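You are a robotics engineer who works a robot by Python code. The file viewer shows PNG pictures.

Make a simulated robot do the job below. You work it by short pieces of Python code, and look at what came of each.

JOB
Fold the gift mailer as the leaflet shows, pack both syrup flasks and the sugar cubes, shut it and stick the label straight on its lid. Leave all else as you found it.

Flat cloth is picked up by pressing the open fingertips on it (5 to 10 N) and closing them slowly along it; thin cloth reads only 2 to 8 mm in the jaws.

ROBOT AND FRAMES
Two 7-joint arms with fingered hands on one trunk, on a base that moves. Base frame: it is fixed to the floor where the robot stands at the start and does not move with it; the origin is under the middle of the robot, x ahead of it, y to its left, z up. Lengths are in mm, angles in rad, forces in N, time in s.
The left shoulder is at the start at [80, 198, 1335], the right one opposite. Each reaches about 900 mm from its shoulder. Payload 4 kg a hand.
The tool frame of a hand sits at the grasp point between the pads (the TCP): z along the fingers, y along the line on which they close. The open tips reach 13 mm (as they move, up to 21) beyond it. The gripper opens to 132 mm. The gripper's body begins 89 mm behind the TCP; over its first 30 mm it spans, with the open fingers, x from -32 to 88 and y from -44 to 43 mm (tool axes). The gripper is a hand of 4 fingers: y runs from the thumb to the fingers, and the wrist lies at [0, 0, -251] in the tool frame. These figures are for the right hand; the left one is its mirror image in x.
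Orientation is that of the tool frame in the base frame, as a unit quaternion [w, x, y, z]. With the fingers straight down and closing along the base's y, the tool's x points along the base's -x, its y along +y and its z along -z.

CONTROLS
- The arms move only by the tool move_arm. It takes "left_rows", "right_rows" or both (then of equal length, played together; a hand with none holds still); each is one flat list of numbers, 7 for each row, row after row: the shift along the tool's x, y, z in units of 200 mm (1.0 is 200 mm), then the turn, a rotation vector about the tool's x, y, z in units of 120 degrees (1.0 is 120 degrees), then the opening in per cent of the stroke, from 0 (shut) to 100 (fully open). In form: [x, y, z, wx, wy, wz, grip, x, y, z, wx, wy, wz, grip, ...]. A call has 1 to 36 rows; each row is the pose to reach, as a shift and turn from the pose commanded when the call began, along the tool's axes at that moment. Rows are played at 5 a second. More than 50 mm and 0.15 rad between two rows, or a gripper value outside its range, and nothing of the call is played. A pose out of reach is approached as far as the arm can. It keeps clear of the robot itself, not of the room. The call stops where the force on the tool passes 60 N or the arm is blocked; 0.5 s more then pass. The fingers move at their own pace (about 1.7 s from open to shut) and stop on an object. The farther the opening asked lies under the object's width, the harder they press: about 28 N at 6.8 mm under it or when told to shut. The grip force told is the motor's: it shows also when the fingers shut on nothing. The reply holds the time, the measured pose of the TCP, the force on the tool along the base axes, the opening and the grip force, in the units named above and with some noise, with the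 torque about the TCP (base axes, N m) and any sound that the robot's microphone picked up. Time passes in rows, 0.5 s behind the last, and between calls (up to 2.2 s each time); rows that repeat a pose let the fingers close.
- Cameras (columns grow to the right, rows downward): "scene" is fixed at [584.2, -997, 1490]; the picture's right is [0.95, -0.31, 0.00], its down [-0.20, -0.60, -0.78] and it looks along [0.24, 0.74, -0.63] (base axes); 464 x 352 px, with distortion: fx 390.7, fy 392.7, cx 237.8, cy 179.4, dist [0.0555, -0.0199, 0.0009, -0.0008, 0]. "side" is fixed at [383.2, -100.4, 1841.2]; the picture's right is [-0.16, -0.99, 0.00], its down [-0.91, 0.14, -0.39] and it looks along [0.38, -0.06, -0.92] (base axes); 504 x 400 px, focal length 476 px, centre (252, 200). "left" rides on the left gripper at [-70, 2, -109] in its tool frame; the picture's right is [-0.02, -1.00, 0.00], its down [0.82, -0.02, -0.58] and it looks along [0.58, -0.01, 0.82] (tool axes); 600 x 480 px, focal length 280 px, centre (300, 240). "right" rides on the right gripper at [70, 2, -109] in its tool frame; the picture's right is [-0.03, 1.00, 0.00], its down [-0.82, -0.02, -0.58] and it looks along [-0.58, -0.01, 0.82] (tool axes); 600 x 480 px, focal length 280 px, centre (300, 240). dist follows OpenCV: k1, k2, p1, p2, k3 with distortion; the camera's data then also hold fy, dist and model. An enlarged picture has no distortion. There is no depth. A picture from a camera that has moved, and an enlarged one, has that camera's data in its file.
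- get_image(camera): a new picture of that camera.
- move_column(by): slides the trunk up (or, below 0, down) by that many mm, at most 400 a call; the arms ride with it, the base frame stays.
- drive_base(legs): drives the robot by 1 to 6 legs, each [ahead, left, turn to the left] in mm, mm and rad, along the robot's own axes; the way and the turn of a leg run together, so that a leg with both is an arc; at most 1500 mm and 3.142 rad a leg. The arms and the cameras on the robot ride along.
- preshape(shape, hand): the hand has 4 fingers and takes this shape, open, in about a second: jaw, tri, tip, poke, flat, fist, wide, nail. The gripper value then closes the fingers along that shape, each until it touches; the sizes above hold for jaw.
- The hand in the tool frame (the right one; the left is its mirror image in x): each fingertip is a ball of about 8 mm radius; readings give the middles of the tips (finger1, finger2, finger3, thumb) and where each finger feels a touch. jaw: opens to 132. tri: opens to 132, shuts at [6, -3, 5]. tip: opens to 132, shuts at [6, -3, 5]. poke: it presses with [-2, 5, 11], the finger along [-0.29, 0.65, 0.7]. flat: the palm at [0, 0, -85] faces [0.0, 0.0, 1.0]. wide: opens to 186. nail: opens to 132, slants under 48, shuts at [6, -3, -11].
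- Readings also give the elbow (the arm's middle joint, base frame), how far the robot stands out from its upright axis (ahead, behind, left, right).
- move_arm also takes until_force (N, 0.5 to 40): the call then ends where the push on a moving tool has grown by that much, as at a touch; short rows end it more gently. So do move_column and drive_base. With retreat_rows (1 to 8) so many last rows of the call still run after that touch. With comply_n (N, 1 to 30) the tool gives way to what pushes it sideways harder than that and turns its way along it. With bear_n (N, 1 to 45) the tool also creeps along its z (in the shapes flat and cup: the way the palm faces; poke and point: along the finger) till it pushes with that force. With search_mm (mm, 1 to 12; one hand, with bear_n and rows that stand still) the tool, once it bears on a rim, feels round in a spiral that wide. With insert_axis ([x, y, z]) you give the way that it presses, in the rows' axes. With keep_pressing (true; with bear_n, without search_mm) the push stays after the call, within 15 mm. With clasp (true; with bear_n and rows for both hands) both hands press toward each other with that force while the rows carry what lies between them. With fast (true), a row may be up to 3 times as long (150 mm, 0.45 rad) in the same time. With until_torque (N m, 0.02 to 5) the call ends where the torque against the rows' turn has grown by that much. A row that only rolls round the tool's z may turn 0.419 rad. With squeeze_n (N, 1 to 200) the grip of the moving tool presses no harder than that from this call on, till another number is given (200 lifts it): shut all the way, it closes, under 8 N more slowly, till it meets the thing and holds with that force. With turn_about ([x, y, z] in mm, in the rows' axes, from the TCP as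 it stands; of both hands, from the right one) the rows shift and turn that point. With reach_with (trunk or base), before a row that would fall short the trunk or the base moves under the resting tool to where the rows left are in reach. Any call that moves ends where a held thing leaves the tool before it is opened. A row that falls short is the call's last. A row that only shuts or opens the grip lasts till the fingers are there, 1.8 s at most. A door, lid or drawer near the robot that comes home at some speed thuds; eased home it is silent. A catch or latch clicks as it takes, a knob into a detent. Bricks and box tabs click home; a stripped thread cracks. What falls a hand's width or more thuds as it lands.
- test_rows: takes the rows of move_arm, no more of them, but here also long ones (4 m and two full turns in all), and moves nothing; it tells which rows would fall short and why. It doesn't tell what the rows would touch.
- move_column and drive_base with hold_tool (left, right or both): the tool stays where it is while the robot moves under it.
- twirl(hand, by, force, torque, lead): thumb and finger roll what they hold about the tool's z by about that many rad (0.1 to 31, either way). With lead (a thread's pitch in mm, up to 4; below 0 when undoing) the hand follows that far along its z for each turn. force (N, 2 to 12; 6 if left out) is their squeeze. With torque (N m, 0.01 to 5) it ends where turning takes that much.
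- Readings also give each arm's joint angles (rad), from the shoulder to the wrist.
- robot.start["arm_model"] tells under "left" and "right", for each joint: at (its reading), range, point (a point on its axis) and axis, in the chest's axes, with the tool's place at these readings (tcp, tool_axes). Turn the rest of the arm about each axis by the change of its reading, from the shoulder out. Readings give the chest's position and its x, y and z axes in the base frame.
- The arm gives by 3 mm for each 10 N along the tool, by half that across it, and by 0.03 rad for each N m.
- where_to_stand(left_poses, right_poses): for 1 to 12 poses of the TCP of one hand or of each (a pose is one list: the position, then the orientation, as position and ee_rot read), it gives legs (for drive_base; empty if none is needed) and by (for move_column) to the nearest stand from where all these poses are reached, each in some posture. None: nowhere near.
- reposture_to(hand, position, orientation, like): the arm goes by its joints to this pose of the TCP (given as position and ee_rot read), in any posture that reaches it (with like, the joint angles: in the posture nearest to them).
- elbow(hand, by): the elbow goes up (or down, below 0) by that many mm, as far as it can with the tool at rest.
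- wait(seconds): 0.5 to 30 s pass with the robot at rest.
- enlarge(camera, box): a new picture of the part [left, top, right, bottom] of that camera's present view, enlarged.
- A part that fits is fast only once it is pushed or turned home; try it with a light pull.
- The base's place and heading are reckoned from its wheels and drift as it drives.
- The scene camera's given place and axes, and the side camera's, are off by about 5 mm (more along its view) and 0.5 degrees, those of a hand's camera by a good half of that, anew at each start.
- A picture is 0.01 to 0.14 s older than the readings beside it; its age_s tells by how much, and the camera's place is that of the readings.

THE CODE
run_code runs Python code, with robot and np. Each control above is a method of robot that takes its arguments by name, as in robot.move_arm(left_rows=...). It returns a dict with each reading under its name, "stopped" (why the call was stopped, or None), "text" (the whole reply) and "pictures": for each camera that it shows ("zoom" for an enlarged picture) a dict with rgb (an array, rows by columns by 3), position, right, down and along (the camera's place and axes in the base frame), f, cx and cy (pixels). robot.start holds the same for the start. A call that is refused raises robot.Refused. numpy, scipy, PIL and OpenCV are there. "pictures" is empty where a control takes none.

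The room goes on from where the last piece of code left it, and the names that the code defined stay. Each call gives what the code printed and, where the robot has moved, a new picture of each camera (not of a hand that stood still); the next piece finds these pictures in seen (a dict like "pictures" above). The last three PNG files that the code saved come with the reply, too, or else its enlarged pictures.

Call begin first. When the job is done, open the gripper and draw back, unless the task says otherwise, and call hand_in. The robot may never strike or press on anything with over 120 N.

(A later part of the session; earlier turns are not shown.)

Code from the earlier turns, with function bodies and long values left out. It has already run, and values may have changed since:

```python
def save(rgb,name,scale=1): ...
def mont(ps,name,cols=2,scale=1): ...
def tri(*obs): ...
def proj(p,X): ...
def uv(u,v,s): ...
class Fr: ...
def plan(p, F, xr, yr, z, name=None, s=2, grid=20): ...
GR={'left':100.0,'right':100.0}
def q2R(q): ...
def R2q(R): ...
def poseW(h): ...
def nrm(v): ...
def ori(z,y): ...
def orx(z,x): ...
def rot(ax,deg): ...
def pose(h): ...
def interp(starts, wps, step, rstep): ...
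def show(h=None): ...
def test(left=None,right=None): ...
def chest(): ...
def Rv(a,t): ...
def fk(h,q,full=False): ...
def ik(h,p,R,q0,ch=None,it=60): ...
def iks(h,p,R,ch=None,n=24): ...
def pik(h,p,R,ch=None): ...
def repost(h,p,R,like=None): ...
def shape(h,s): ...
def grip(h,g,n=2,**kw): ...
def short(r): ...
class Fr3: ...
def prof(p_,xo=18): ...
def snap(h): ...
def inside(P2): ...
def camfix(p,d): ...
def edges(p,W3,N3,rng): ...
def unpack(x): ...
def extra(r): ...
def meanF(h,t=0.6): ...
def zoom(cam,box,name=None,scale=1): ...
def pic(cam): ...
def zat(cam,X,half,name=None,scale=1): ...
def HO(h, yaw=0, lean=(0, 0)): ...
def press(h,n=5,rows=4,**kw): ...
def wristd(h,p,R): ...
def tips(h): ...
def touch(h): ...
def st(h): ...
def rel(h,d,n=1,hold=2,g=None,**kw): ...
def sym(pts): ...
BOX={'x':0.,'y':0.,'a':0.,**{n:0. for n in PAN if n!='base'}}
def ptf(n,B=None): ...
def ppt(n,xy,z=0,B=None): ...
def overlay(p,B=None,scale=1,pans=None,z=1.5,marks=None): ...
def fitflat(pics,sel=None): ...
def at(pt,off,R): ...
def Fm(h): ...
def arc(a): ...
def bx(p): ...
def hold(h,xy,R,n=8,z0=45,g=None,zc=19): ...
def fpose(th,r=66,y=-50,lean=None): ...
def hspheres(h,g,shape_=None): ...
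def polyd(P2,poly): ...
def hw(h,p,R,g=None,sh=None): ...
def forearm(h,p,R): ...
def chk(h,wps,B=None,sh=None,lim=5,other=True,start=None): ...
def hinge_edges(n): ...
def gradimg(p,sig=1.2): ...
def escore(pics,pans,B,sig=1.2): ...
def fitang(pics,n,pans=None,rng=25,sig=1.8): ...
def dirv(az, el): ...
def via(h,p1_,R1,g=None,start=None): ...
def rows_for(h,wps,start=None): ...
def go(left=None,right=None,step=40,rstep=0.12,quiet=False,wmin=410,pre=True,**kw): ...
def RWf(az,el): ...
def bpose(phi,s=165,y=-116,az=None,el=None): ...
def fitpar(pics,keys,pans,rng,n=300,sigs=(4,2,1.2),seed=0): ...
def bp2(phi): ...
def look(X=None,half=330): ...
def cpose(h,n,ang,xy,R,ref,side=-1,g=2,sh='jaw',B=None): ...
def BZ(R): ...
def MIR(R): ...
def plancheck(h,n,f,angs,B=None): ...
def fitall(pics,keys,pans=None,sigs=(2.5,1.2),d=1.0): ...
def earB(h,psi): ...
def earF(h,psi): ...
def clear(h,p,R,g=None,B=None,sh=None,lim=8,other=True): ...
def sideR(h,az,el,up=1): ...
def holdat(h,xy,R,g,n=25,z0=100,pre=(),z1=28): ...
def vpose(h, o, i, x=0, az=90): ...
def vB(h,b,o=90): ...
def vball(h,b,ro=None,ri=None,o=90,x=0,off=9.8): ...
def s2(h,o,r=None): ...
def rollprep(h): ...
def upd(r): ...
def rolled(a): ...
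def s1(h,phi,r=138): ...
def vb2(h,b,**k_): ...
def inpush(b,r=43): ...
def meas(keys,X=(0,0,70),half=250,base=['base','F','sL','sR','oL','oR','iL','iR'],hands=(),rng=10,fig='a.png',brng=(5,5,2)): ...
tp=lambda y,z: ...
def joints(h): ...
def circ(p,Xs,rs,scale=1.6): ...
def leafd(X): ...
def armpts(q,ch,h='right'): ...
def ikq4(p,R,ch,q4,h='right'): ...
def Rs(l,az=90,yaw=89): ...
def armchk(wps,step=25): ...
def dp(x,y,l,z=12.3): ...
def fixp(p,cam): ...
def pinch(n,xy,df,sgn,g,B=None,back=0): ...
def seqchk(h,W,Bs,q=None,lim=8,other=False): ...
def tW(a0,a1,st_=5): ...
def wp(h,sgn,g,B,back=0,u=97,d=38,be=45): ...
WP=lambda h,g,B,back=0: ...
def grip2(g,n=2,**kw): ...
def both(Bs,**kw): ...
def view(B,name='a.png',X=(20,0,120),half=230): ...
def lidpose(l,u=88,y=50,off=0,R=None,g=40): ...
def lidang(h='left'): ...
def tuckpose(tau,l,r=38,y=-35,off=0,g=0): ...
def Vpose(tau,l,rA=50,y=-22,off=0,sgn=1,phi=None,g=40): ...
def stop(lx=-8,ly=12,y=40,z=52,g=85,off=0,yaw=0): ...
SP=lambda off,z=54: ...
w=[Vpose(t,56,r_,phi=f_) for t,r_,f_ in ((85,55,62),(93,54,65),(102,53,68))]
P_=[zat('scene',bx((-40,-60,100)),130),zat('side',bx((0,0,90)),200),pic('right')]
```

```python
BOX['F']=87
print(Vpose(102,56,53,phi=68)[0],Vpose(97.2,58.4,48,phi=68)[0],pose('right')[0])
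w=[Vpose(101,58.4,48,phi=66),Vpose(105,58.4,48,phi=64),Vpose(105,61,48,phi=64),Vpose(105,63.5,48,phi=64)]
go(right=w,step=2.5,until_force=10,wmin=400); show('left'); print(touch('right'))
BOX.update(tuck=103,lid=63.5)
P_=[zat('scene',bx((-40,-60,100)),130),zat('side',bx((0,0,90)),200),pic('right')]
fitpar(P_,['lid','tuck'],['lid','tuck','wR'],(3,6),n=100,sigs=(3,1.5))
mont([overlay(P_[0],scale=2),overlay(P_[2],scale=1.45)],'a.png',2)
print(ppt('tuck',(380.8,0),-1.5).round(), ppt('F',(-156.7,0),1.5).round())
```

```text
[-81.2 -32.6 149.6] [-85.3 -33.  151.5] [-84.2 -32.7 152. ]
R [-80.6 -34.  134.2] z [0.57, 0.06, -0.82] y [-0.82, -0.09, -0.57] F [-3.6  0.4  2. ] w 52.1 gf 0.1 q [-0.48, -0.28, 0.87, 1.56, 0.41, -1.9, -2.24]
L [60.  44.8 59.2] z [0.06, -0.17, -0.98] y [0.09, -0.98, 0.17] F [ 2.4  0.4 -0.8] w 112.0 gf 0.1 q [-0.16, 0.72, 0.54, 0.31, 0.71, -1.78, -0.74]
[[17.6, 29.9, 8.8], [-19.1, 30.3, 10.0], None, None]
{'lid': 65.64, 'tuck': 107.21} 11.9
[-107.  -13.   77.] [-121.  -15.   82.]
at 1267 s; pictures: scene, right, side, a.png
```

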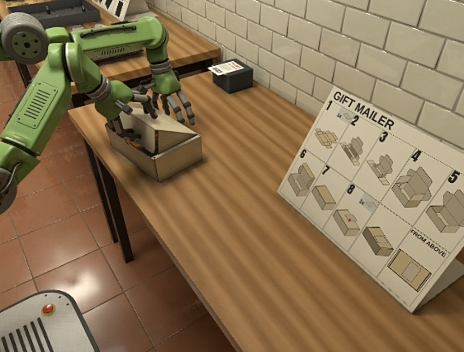

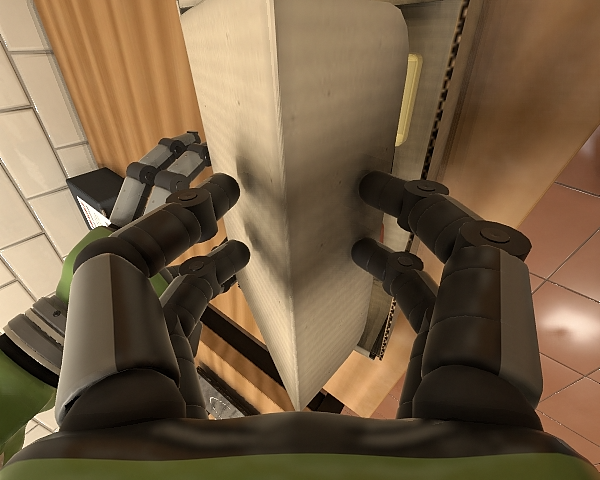

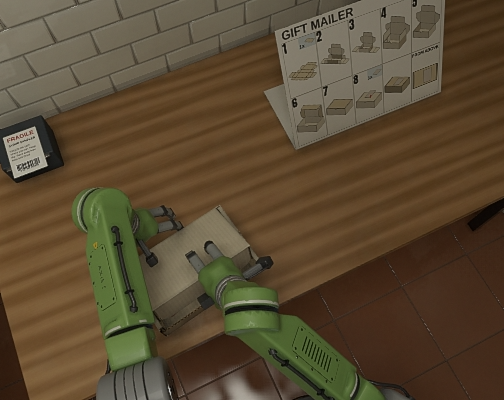

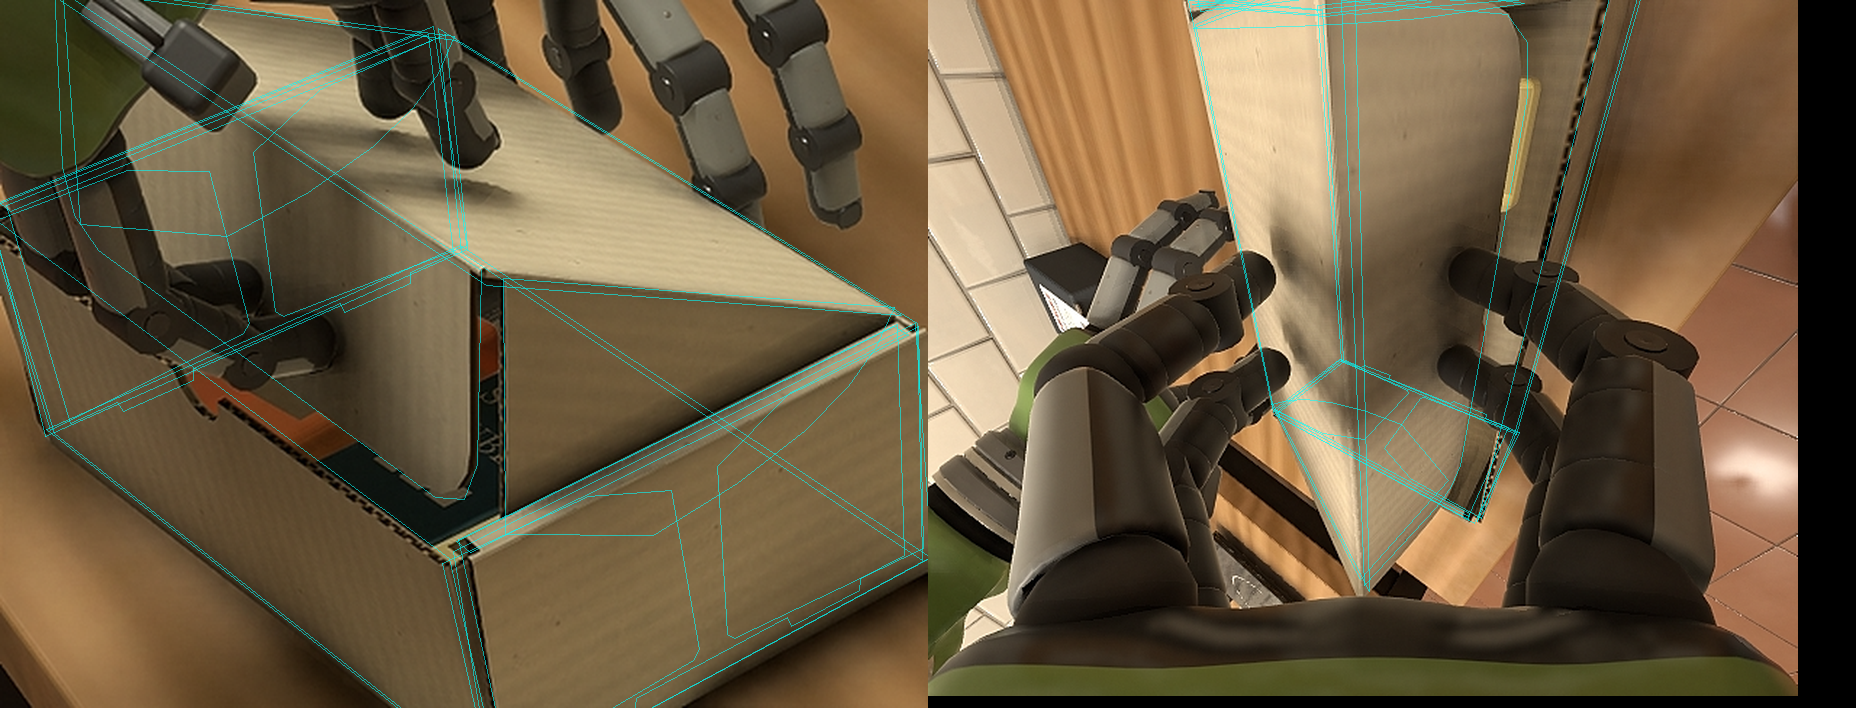

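```python
def rotabout(P_R,c,deg):
    p,R=P_R[:2]; Q=rot(rot('z',BOX['a'])@np.array([0,-1.,0]),deg); return (c+Q@(p-c),Q@R,GR['right'])
HG=ppt('lid',(157.7,0),0)
def lidloc(X,B=None):
    Rp,t=ptf('lid',B); L=(np.atleast_2d(X)-t)@Rp; return np.c_[L[:,0]-157.7,L[:,1],-L[:,2]].round(1)
print(lidloc(tips('right')))
cur=pose('right'); w=[rotabout(cur,HG,a) for a in (2,4,5.5)]
w=[(p+rot('z',BOX['a'])@np.array([-d,0,0]),R,g) for (p,R,g),d in zip(w,(0.5,1.5,2.5))]
print(clear('right',*w[-1],B=dict(BOX,lid=71,tuck=103),lim=15))
go(right=w,step=2.5,until_force=10,wmin=400)
A=tips('right')[:2].mean(0); cur=pose('right')
w=[rotabout(cur,A,-a) for a in (3,6,9)]
r=go(right=w,step=1.5,rstep=0.02,until_force=3,wmin=400); print(touch('right'))
BOX.update(tuck=103,lid=71)
P_=[zat('scene',bx((-40,-60,100)),130),zat('side',bx((0,0,90)),200),pic('right')]
fitpar(P_,['lid','tuck'],['lid','tuck','wR'],(3,6),n=100,sigs=(3,1.5))
mont([overlay(P_[0],scale=2),overlay(P_[2],scale=1.45)],'a.png',2); print(lidloc(tips('right')))
```

```text
[[144.4 -41.8 -42.8]
 [143.2  -4.8 -42.3]
 [110.1  -6.1  17.1]
 [111.6 -42.9  17.4]]
{'F': (5, 'dist+'), 'lid': (7, 'dist-'), 'tuck': (-2, 'dist+')}
R [-87.6 -33.5 121.8] z [0.64, 0.07, -0.76] y [-0.76, -0.08, -0.64] F [-2.5 -0.4  1.8] w 52.0 gf 0.1 q [-0.51, -0.35, 0.8, 1.64, 0.28, -1.72, -2.29]
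R [-84.  -33.5 119.4] z [0.53, 0.05, -0.85] y [-0.84, -0.09, -0.53] F [-2.5 -0.4  3. ] w 53.9 gf 0.1 q [-0.47, -0.27, 0.87, 1.51, 0.44, -1.92, -2.22]
[[18.3, 30.3, 8.2], [-18.4, 29.8, 9.3], [-17.8, -30.2, 9.3], [18.7, -30.6, 8.8]]
{'lid': 70.35, 'tuck': 98.37} 11.9
[[146.4 -40.2 -46.5]
 [146.3  -5.3 -45.7]
 [104.5  -4.5  11. ]
 [105.  -41.5  11.7]]
at 1272 s; pictures: scene, right, side, a.png
```

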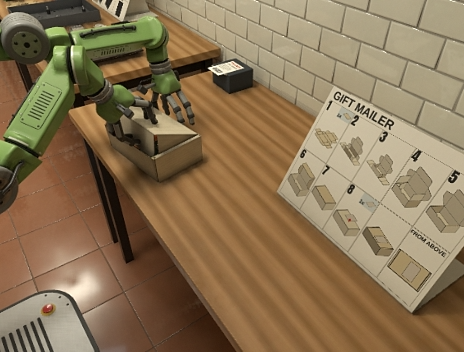

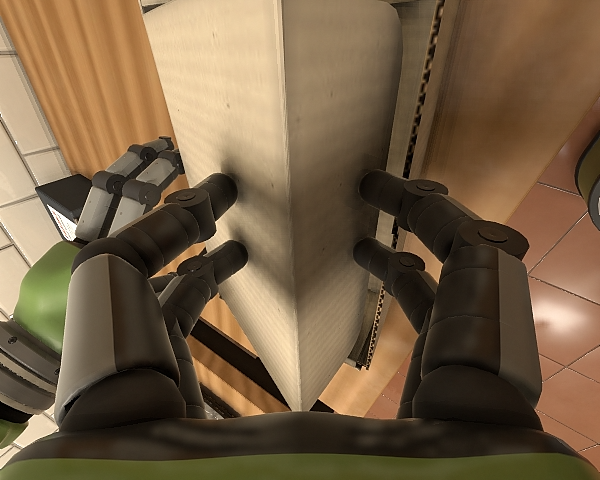

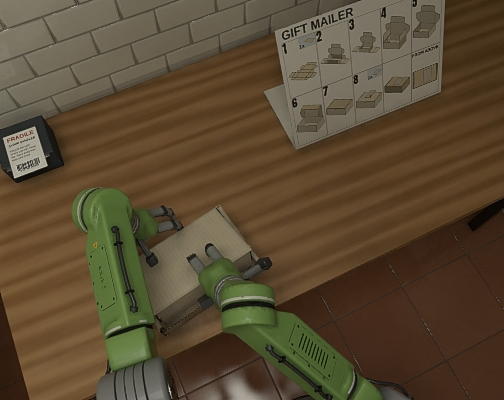

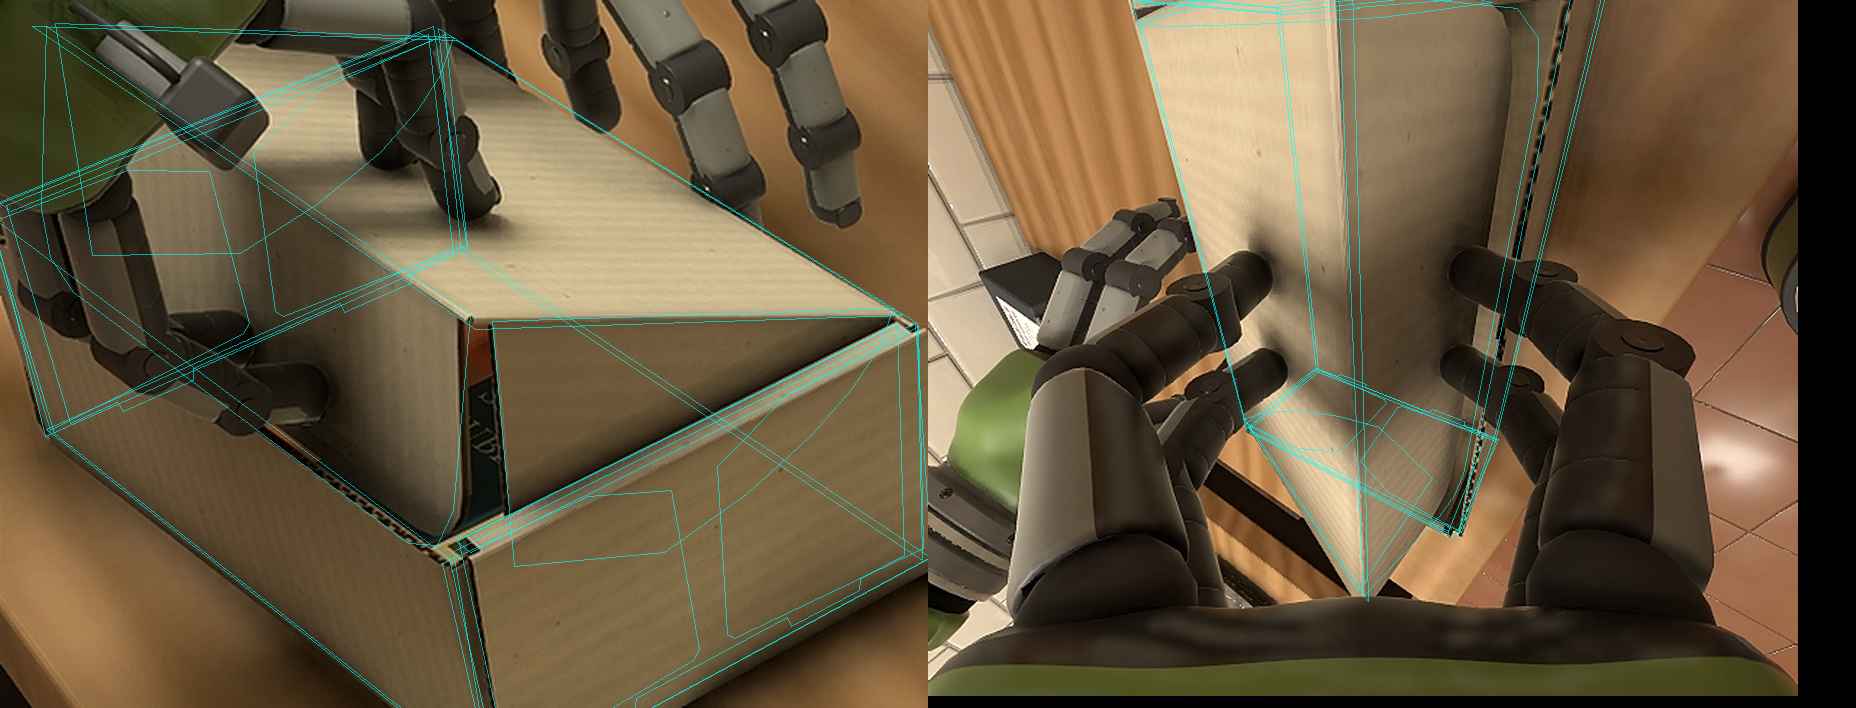

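```python
Bc=tips('right')[2:].mean(0); cur=pose('right')
w=[rotabout(cur,Bc,-a) for a in (6,12,20,30)]
go(right=w,step=3,rstep=0.05,until_force=10,wmin=400); print(touch('right'))
p0,R0=pose('right'); Bc=tips('right')[2:].mean(0)
w=[(p0+(rotabout((Bc,R0),HG,a)[0]-Bc),R0,40) for a in (4,8,12,16)]
print(clear('right',*w[-1],B=dict(BOX,lid=87,tuck=90),lim=15))
go(right=w,step=2.5,until_force=10,wmin=400); print(meanF('right'),meanF('left'))
BOX.update(tuck=90,lid=86)
P_=view(BOX,X=(0,0,70),half=190)
```

```text
R [-87.2 -33.7 136. ] z [0.03, 0.01, -1.0] y [-0.99, -0.11, -0.03] F [1.4 0.  2.1] w 52.7 gf 0.0 q [-0.38, 0.08, 1.13, 0.78, 1.04, -2.58, -1.84]
[None, None, [-16.2, -34.1, 14.5], None]
{'F': (13, 'dist+'), 'lid': (0, 'dist-')}
R [-95.3 -34.2 107.2] z [0.03, 0.01, -1.0] y [-0.99, -0.1, -0.03] F [0.4 0.3 1.8] w 53.3 gf 0.1 q [-0.39, 0.03, 1.08, 0.86, 0.98, -2.5, -1.9]
[0.4 0.3 1.1] [ 0.1 -0.  -0.3]
at 1279 s; pictures: scene, right, side, a.png
```

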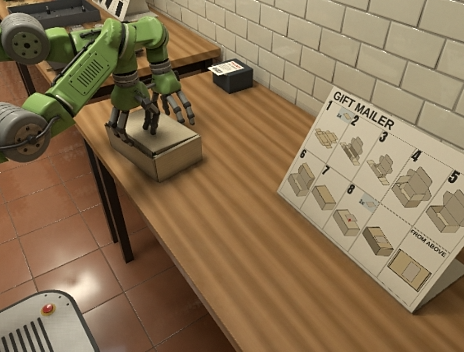

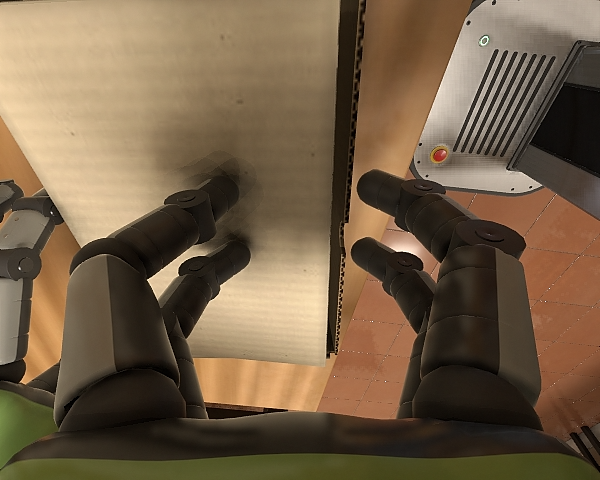

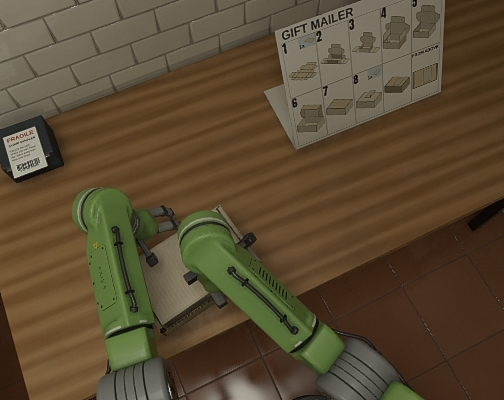

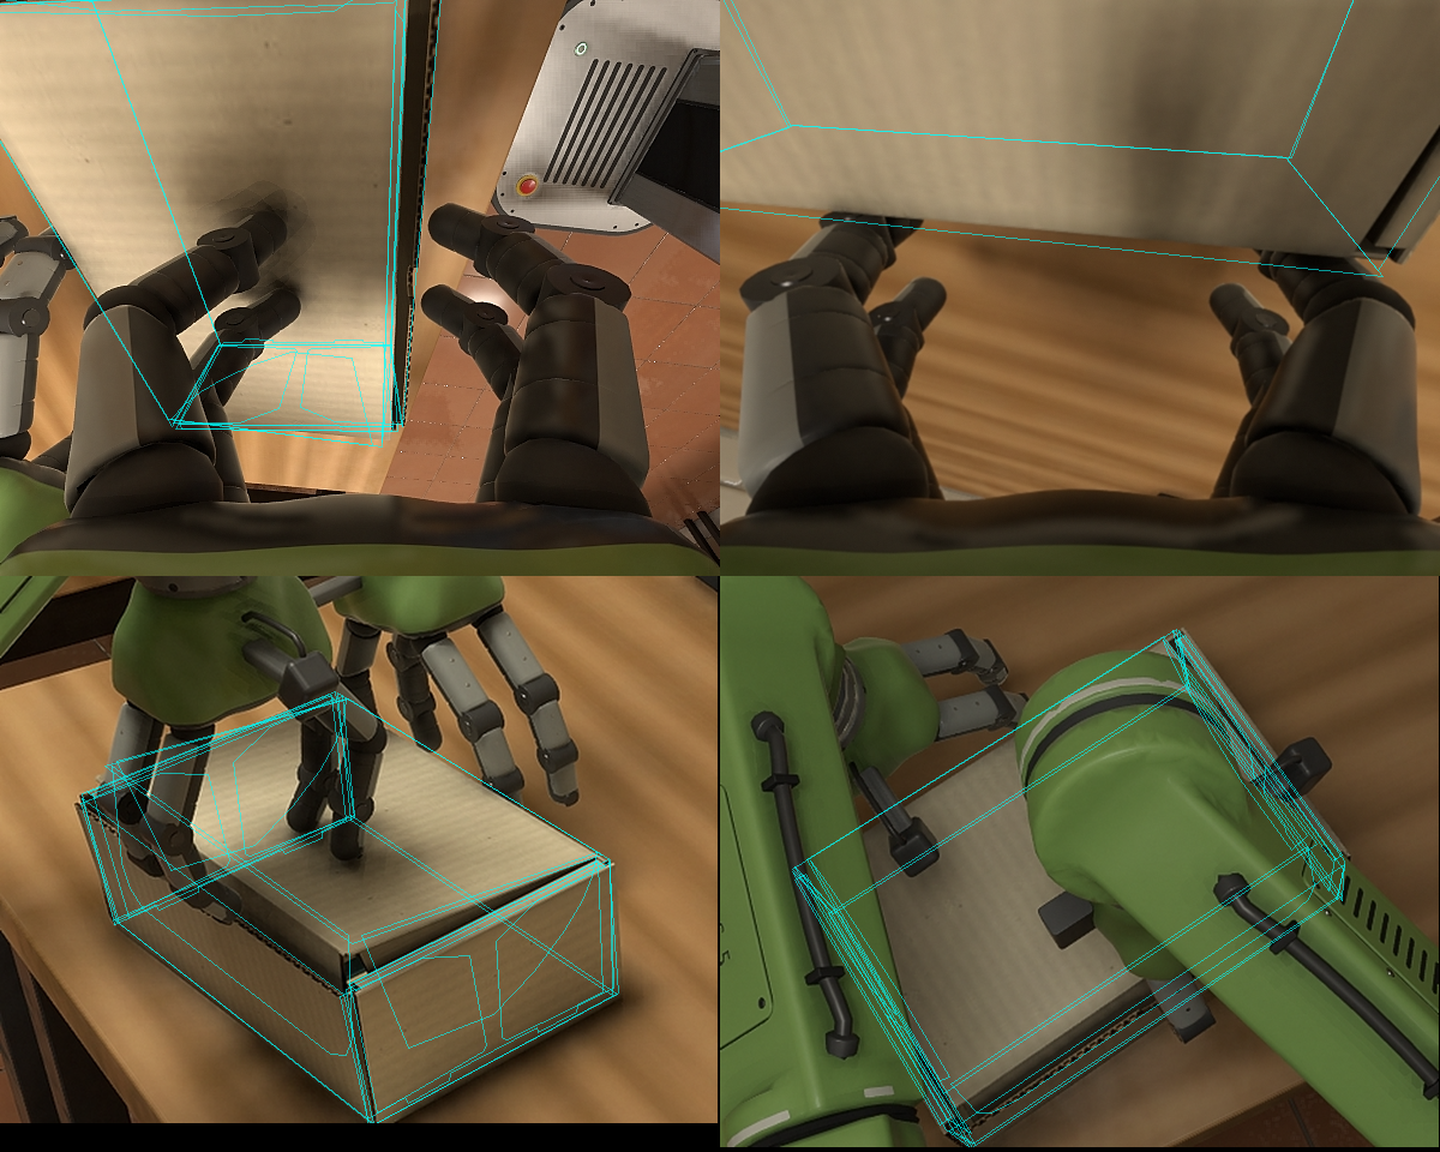

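```python
p0,R0=pose('right')
for i in range(6):
    r=go(right=(p0+[-0.3,0,-3*(i+1)],R0),step=1,until_force=6,quiet=True,wmin=400)
    f=meanF('right'); print(pose('right')[0].round(1),f.round(1),touch('right'))
    if r['stopped'] or f[2]>7: break
BOX.update(tuck=88,lid=93)
P_=[zat('scene',bx((-10,-60,60)),130),pic('right')]
mont([overlay(P_[0],scale=2,pans=['lid','sR','F']),overlay(P_[1],scale=1.45,pans=['lid','sR','sL','F'])],'a.png',2)
```

```text
[-95.6 -32.9 106.2] [-0.  -1.   2.3] [None, None, [-17.4, -33.8, 14.6], None]
[-96.  -34.9 100.7] [0.  1.  2.3] [None, None, [-17.3, -35.3, 14.6], None]
[-95.1 -34.7  98.3] [ 0.4 -0.3  1.3] [None, None, [-17.1, -34.0, 14.8], None]
[-97.  -33.8  96.3] [-0.3 -0.1  3.6] [None, None, [-17.3, -34.5, 14.2], None]
  STOPPED: stopped in row 5 (right hand): the force on the tool changed by as much as was asked; the commanded pose now lies on the row's line, as far along as the tool got
[-96.6 -33.6  94.8] [-0.9  0.8  4.2] [None, None, [-16.4, -37.4, 14.5], None]
at 1289 s; pictures: scene, right, side, a.png
```

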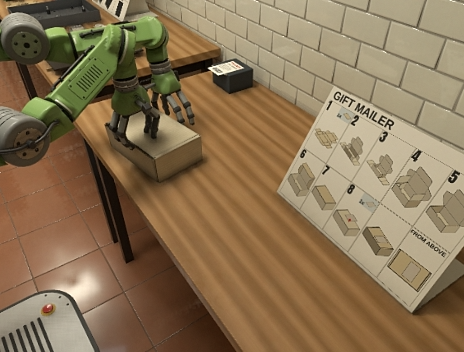

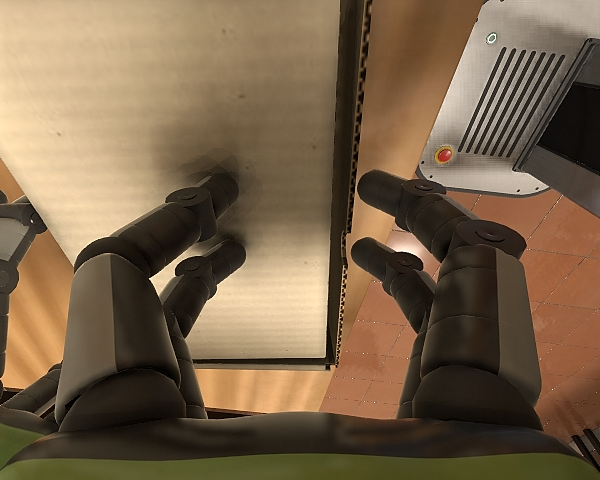

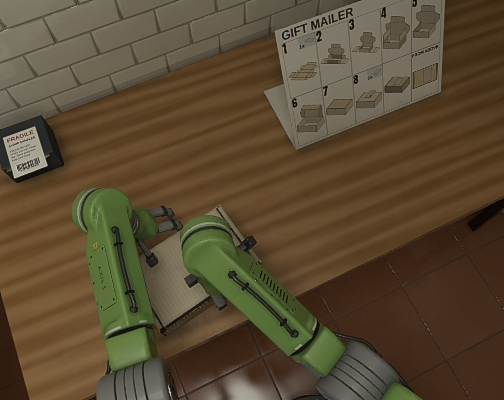

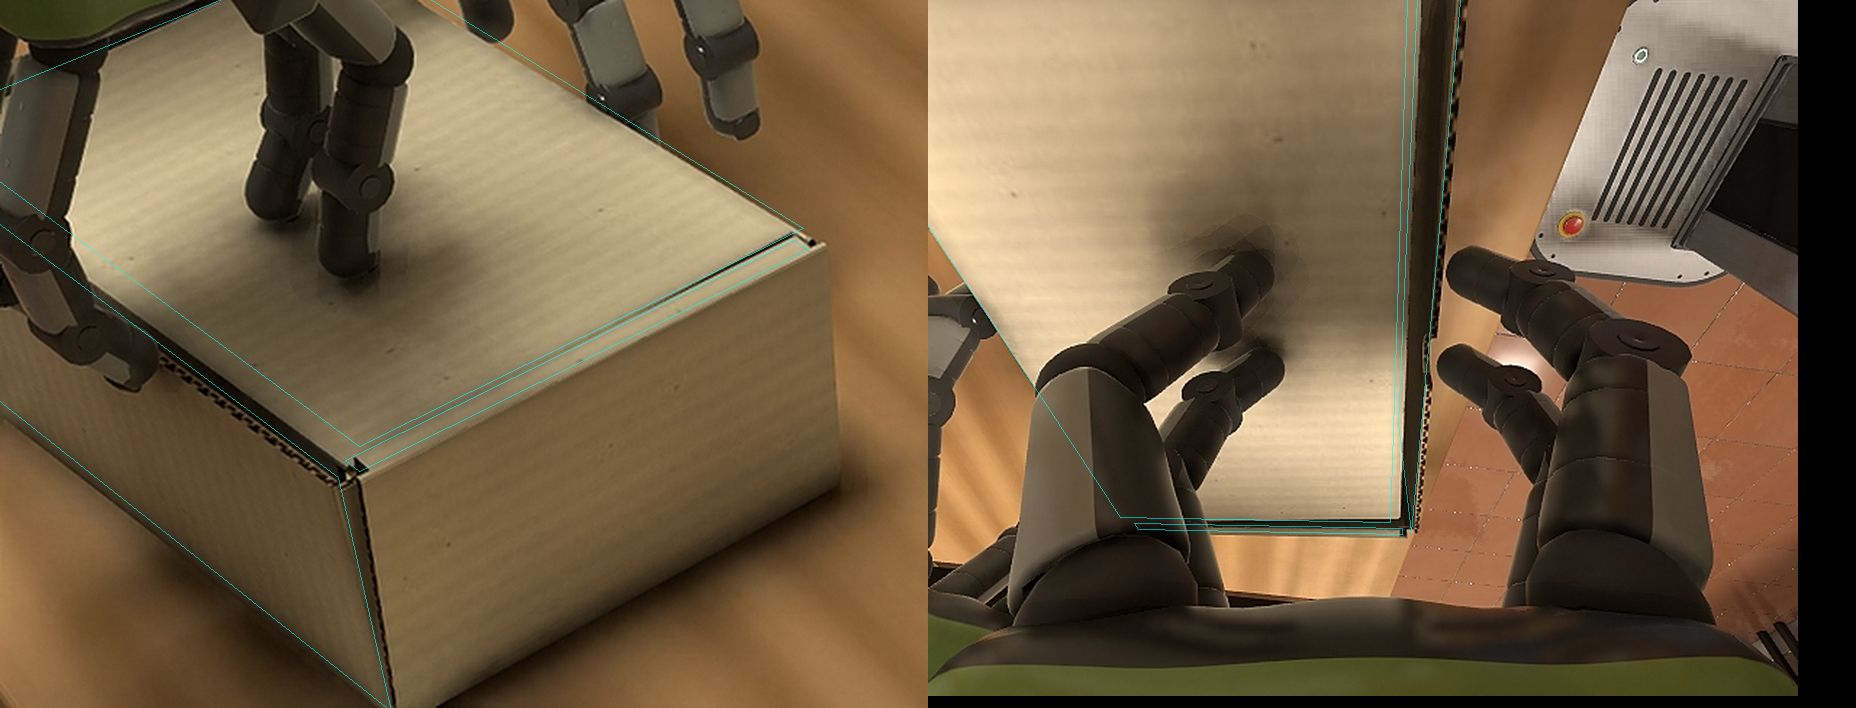

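```python
p0,R0=pose('right')
for dz in (2,4,7,10,14):
    go(right=(p0+[0,0,dz],R0),step=1.5,quiet=True,wmin=400); print(dz,pose('right')[0].round(1),meanF('right').round(1),touch('right'))
go(right=[(p0+[0,0,40],R0),(np.array([-60,-215,135.]),R0)],wmin=400,quiet=True)
p,R=pose('left'); go(left=[(p+[12,0,0],R),(p+[14,5,75],R),(np.array([20,230,140.]),R)],step=15,quiet=True)
r=upd(robot.wait(seconds=3))
P_=[zat('scene',bx((0,0,60)),170),zat('side',bx((0,0,60)),170),pic('right')]
mont([P_[0],P_[1],P_[2]],'a.png',2,1.6)
```

```text
2 [-96.5 -34.2  94.9] [-0.2 -0.5 -0.3] None
4 [-97.2 -34.7  98.7] [0.  0.1 0. ] None
7 [-97.9 -34.  102.1] [-0.5  0.4  0.1] None
10 [-95.  -33.1 104. ] [ 0.2 -0.3  0.1] None
14 [-95.  -34.4 108.1] [ 0.1 -0.1 -0.3] None
at 1306 s; pictures: scene, right, left, side, a.png
```

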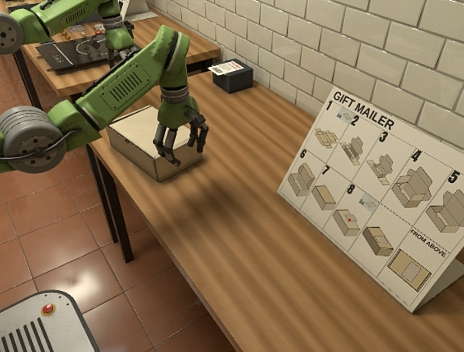

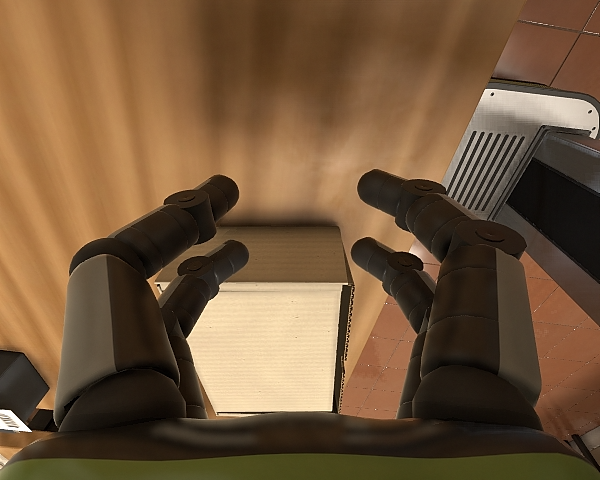

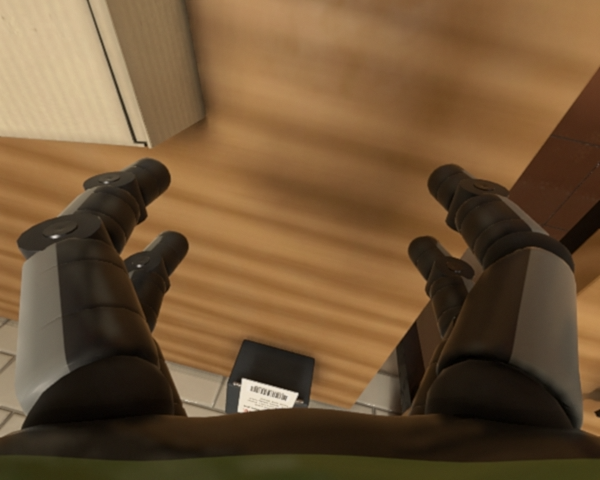

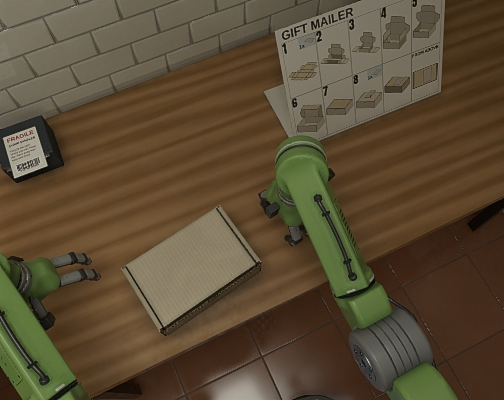

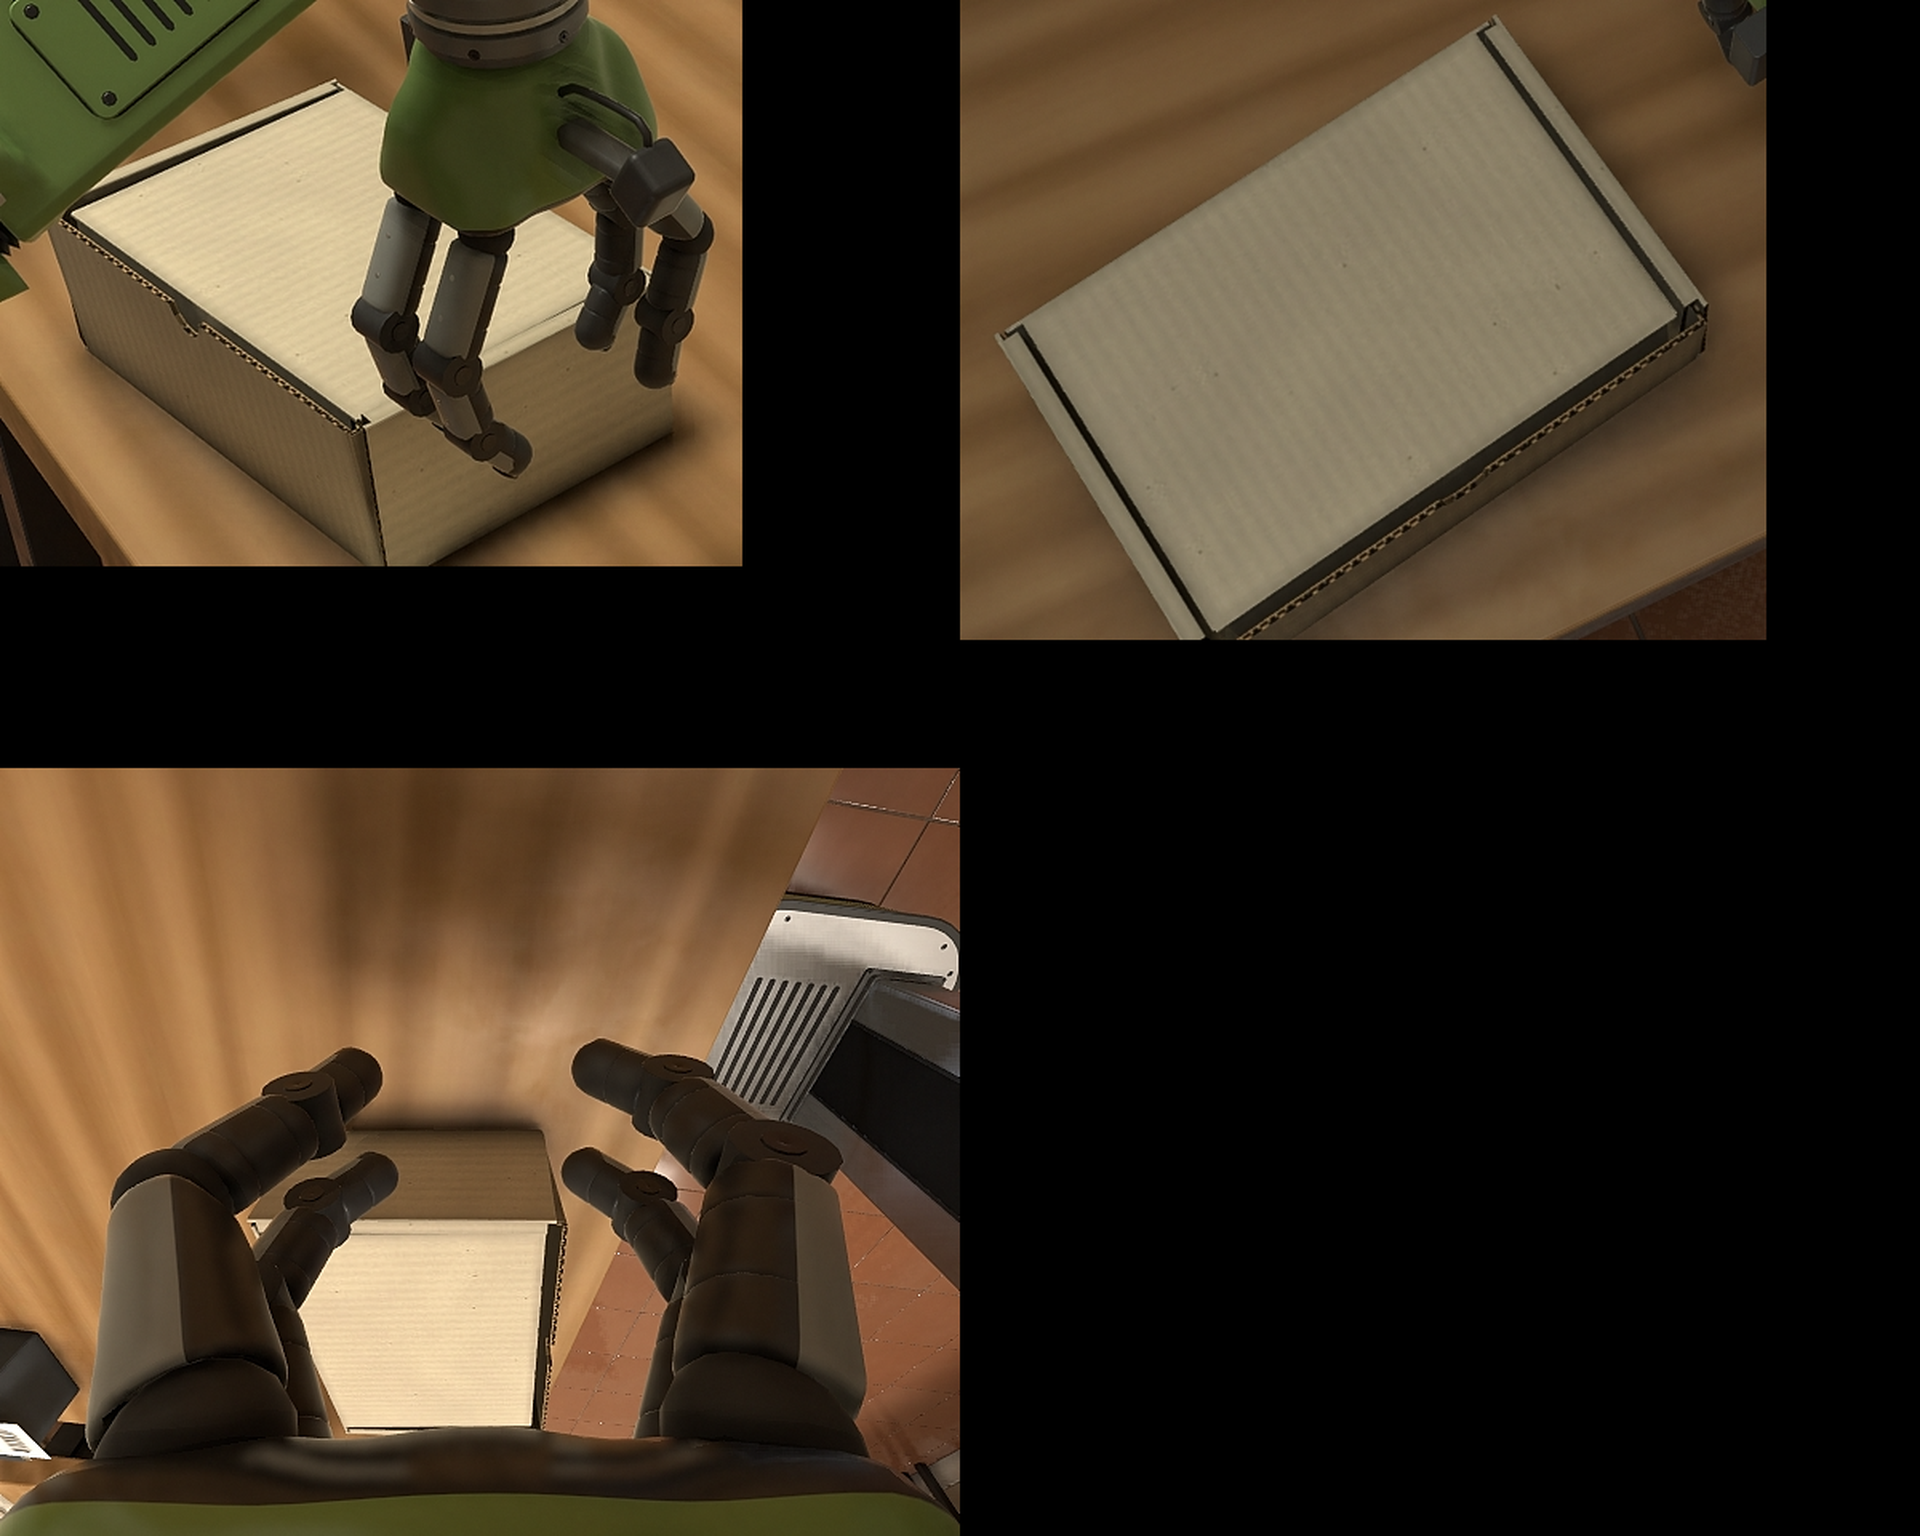

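```python
z1=zoom('scene',(325,195,440,295)); z2=zoom('side',(345,50,450,125)); z3=zoom('side',(0,110,85,190)); z4=zoom('scene',(200,52,260,98))
mont([z1,z2,z3,z4],'a.png',2,1.7)
```

```text
at 1306 s; pictures: a.png
```

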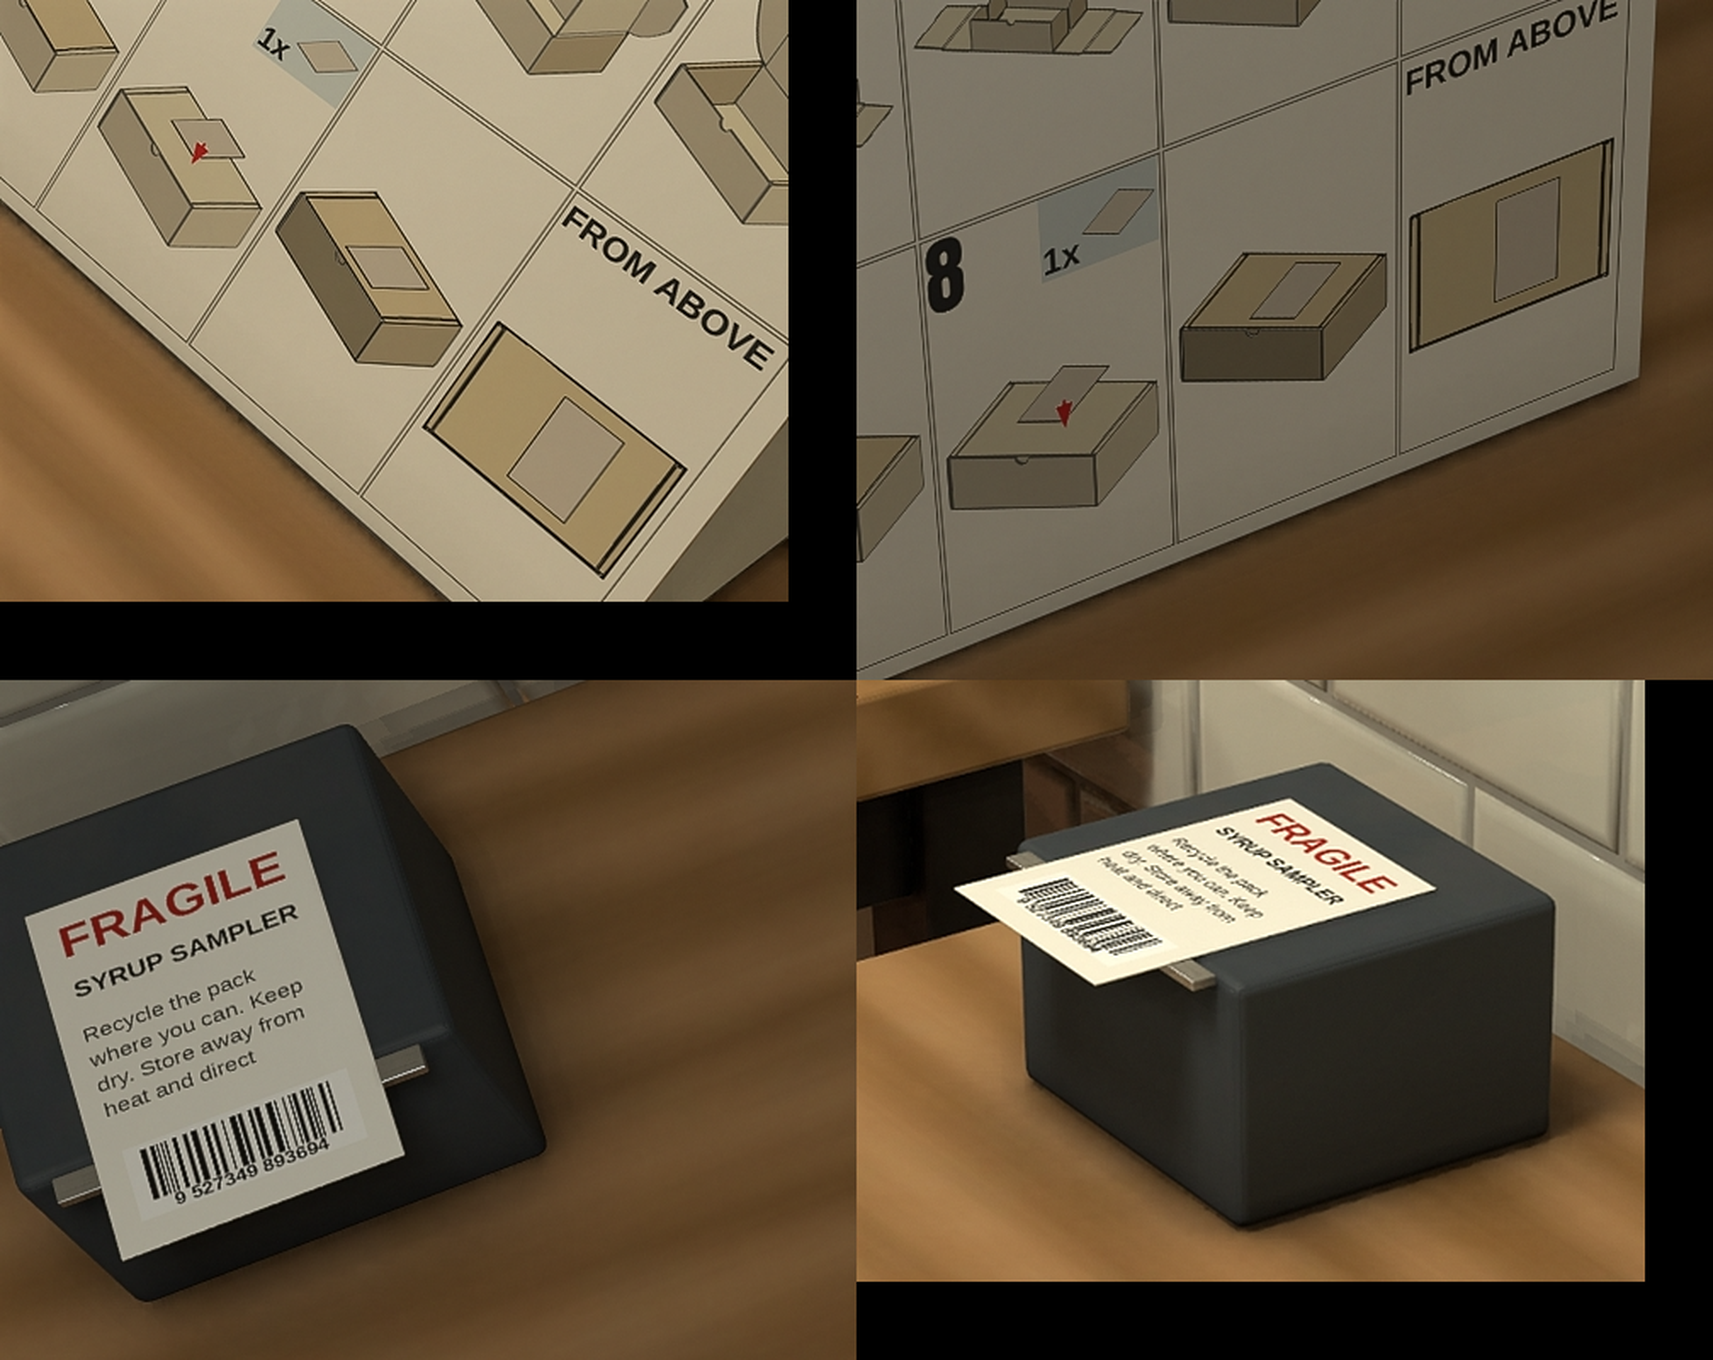

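```python
z1=zoom('scene',(381,242,431,294)); z2=zoom('side',(409,62,443,96)); z5=zoom('side',(382,76,414,100))
print(z1['rgb'].shape,z2['rgb'].shape)
save(z1['rgb'],'a.png',2.5); save(z2['rgb'],'b.png',2.2); save(z5['rgb'],'c.png',2)
```

```text
(354, 464, 3) (400, 504, 3)
at 1306 s; pictures: a.png, b.png, c.png
```

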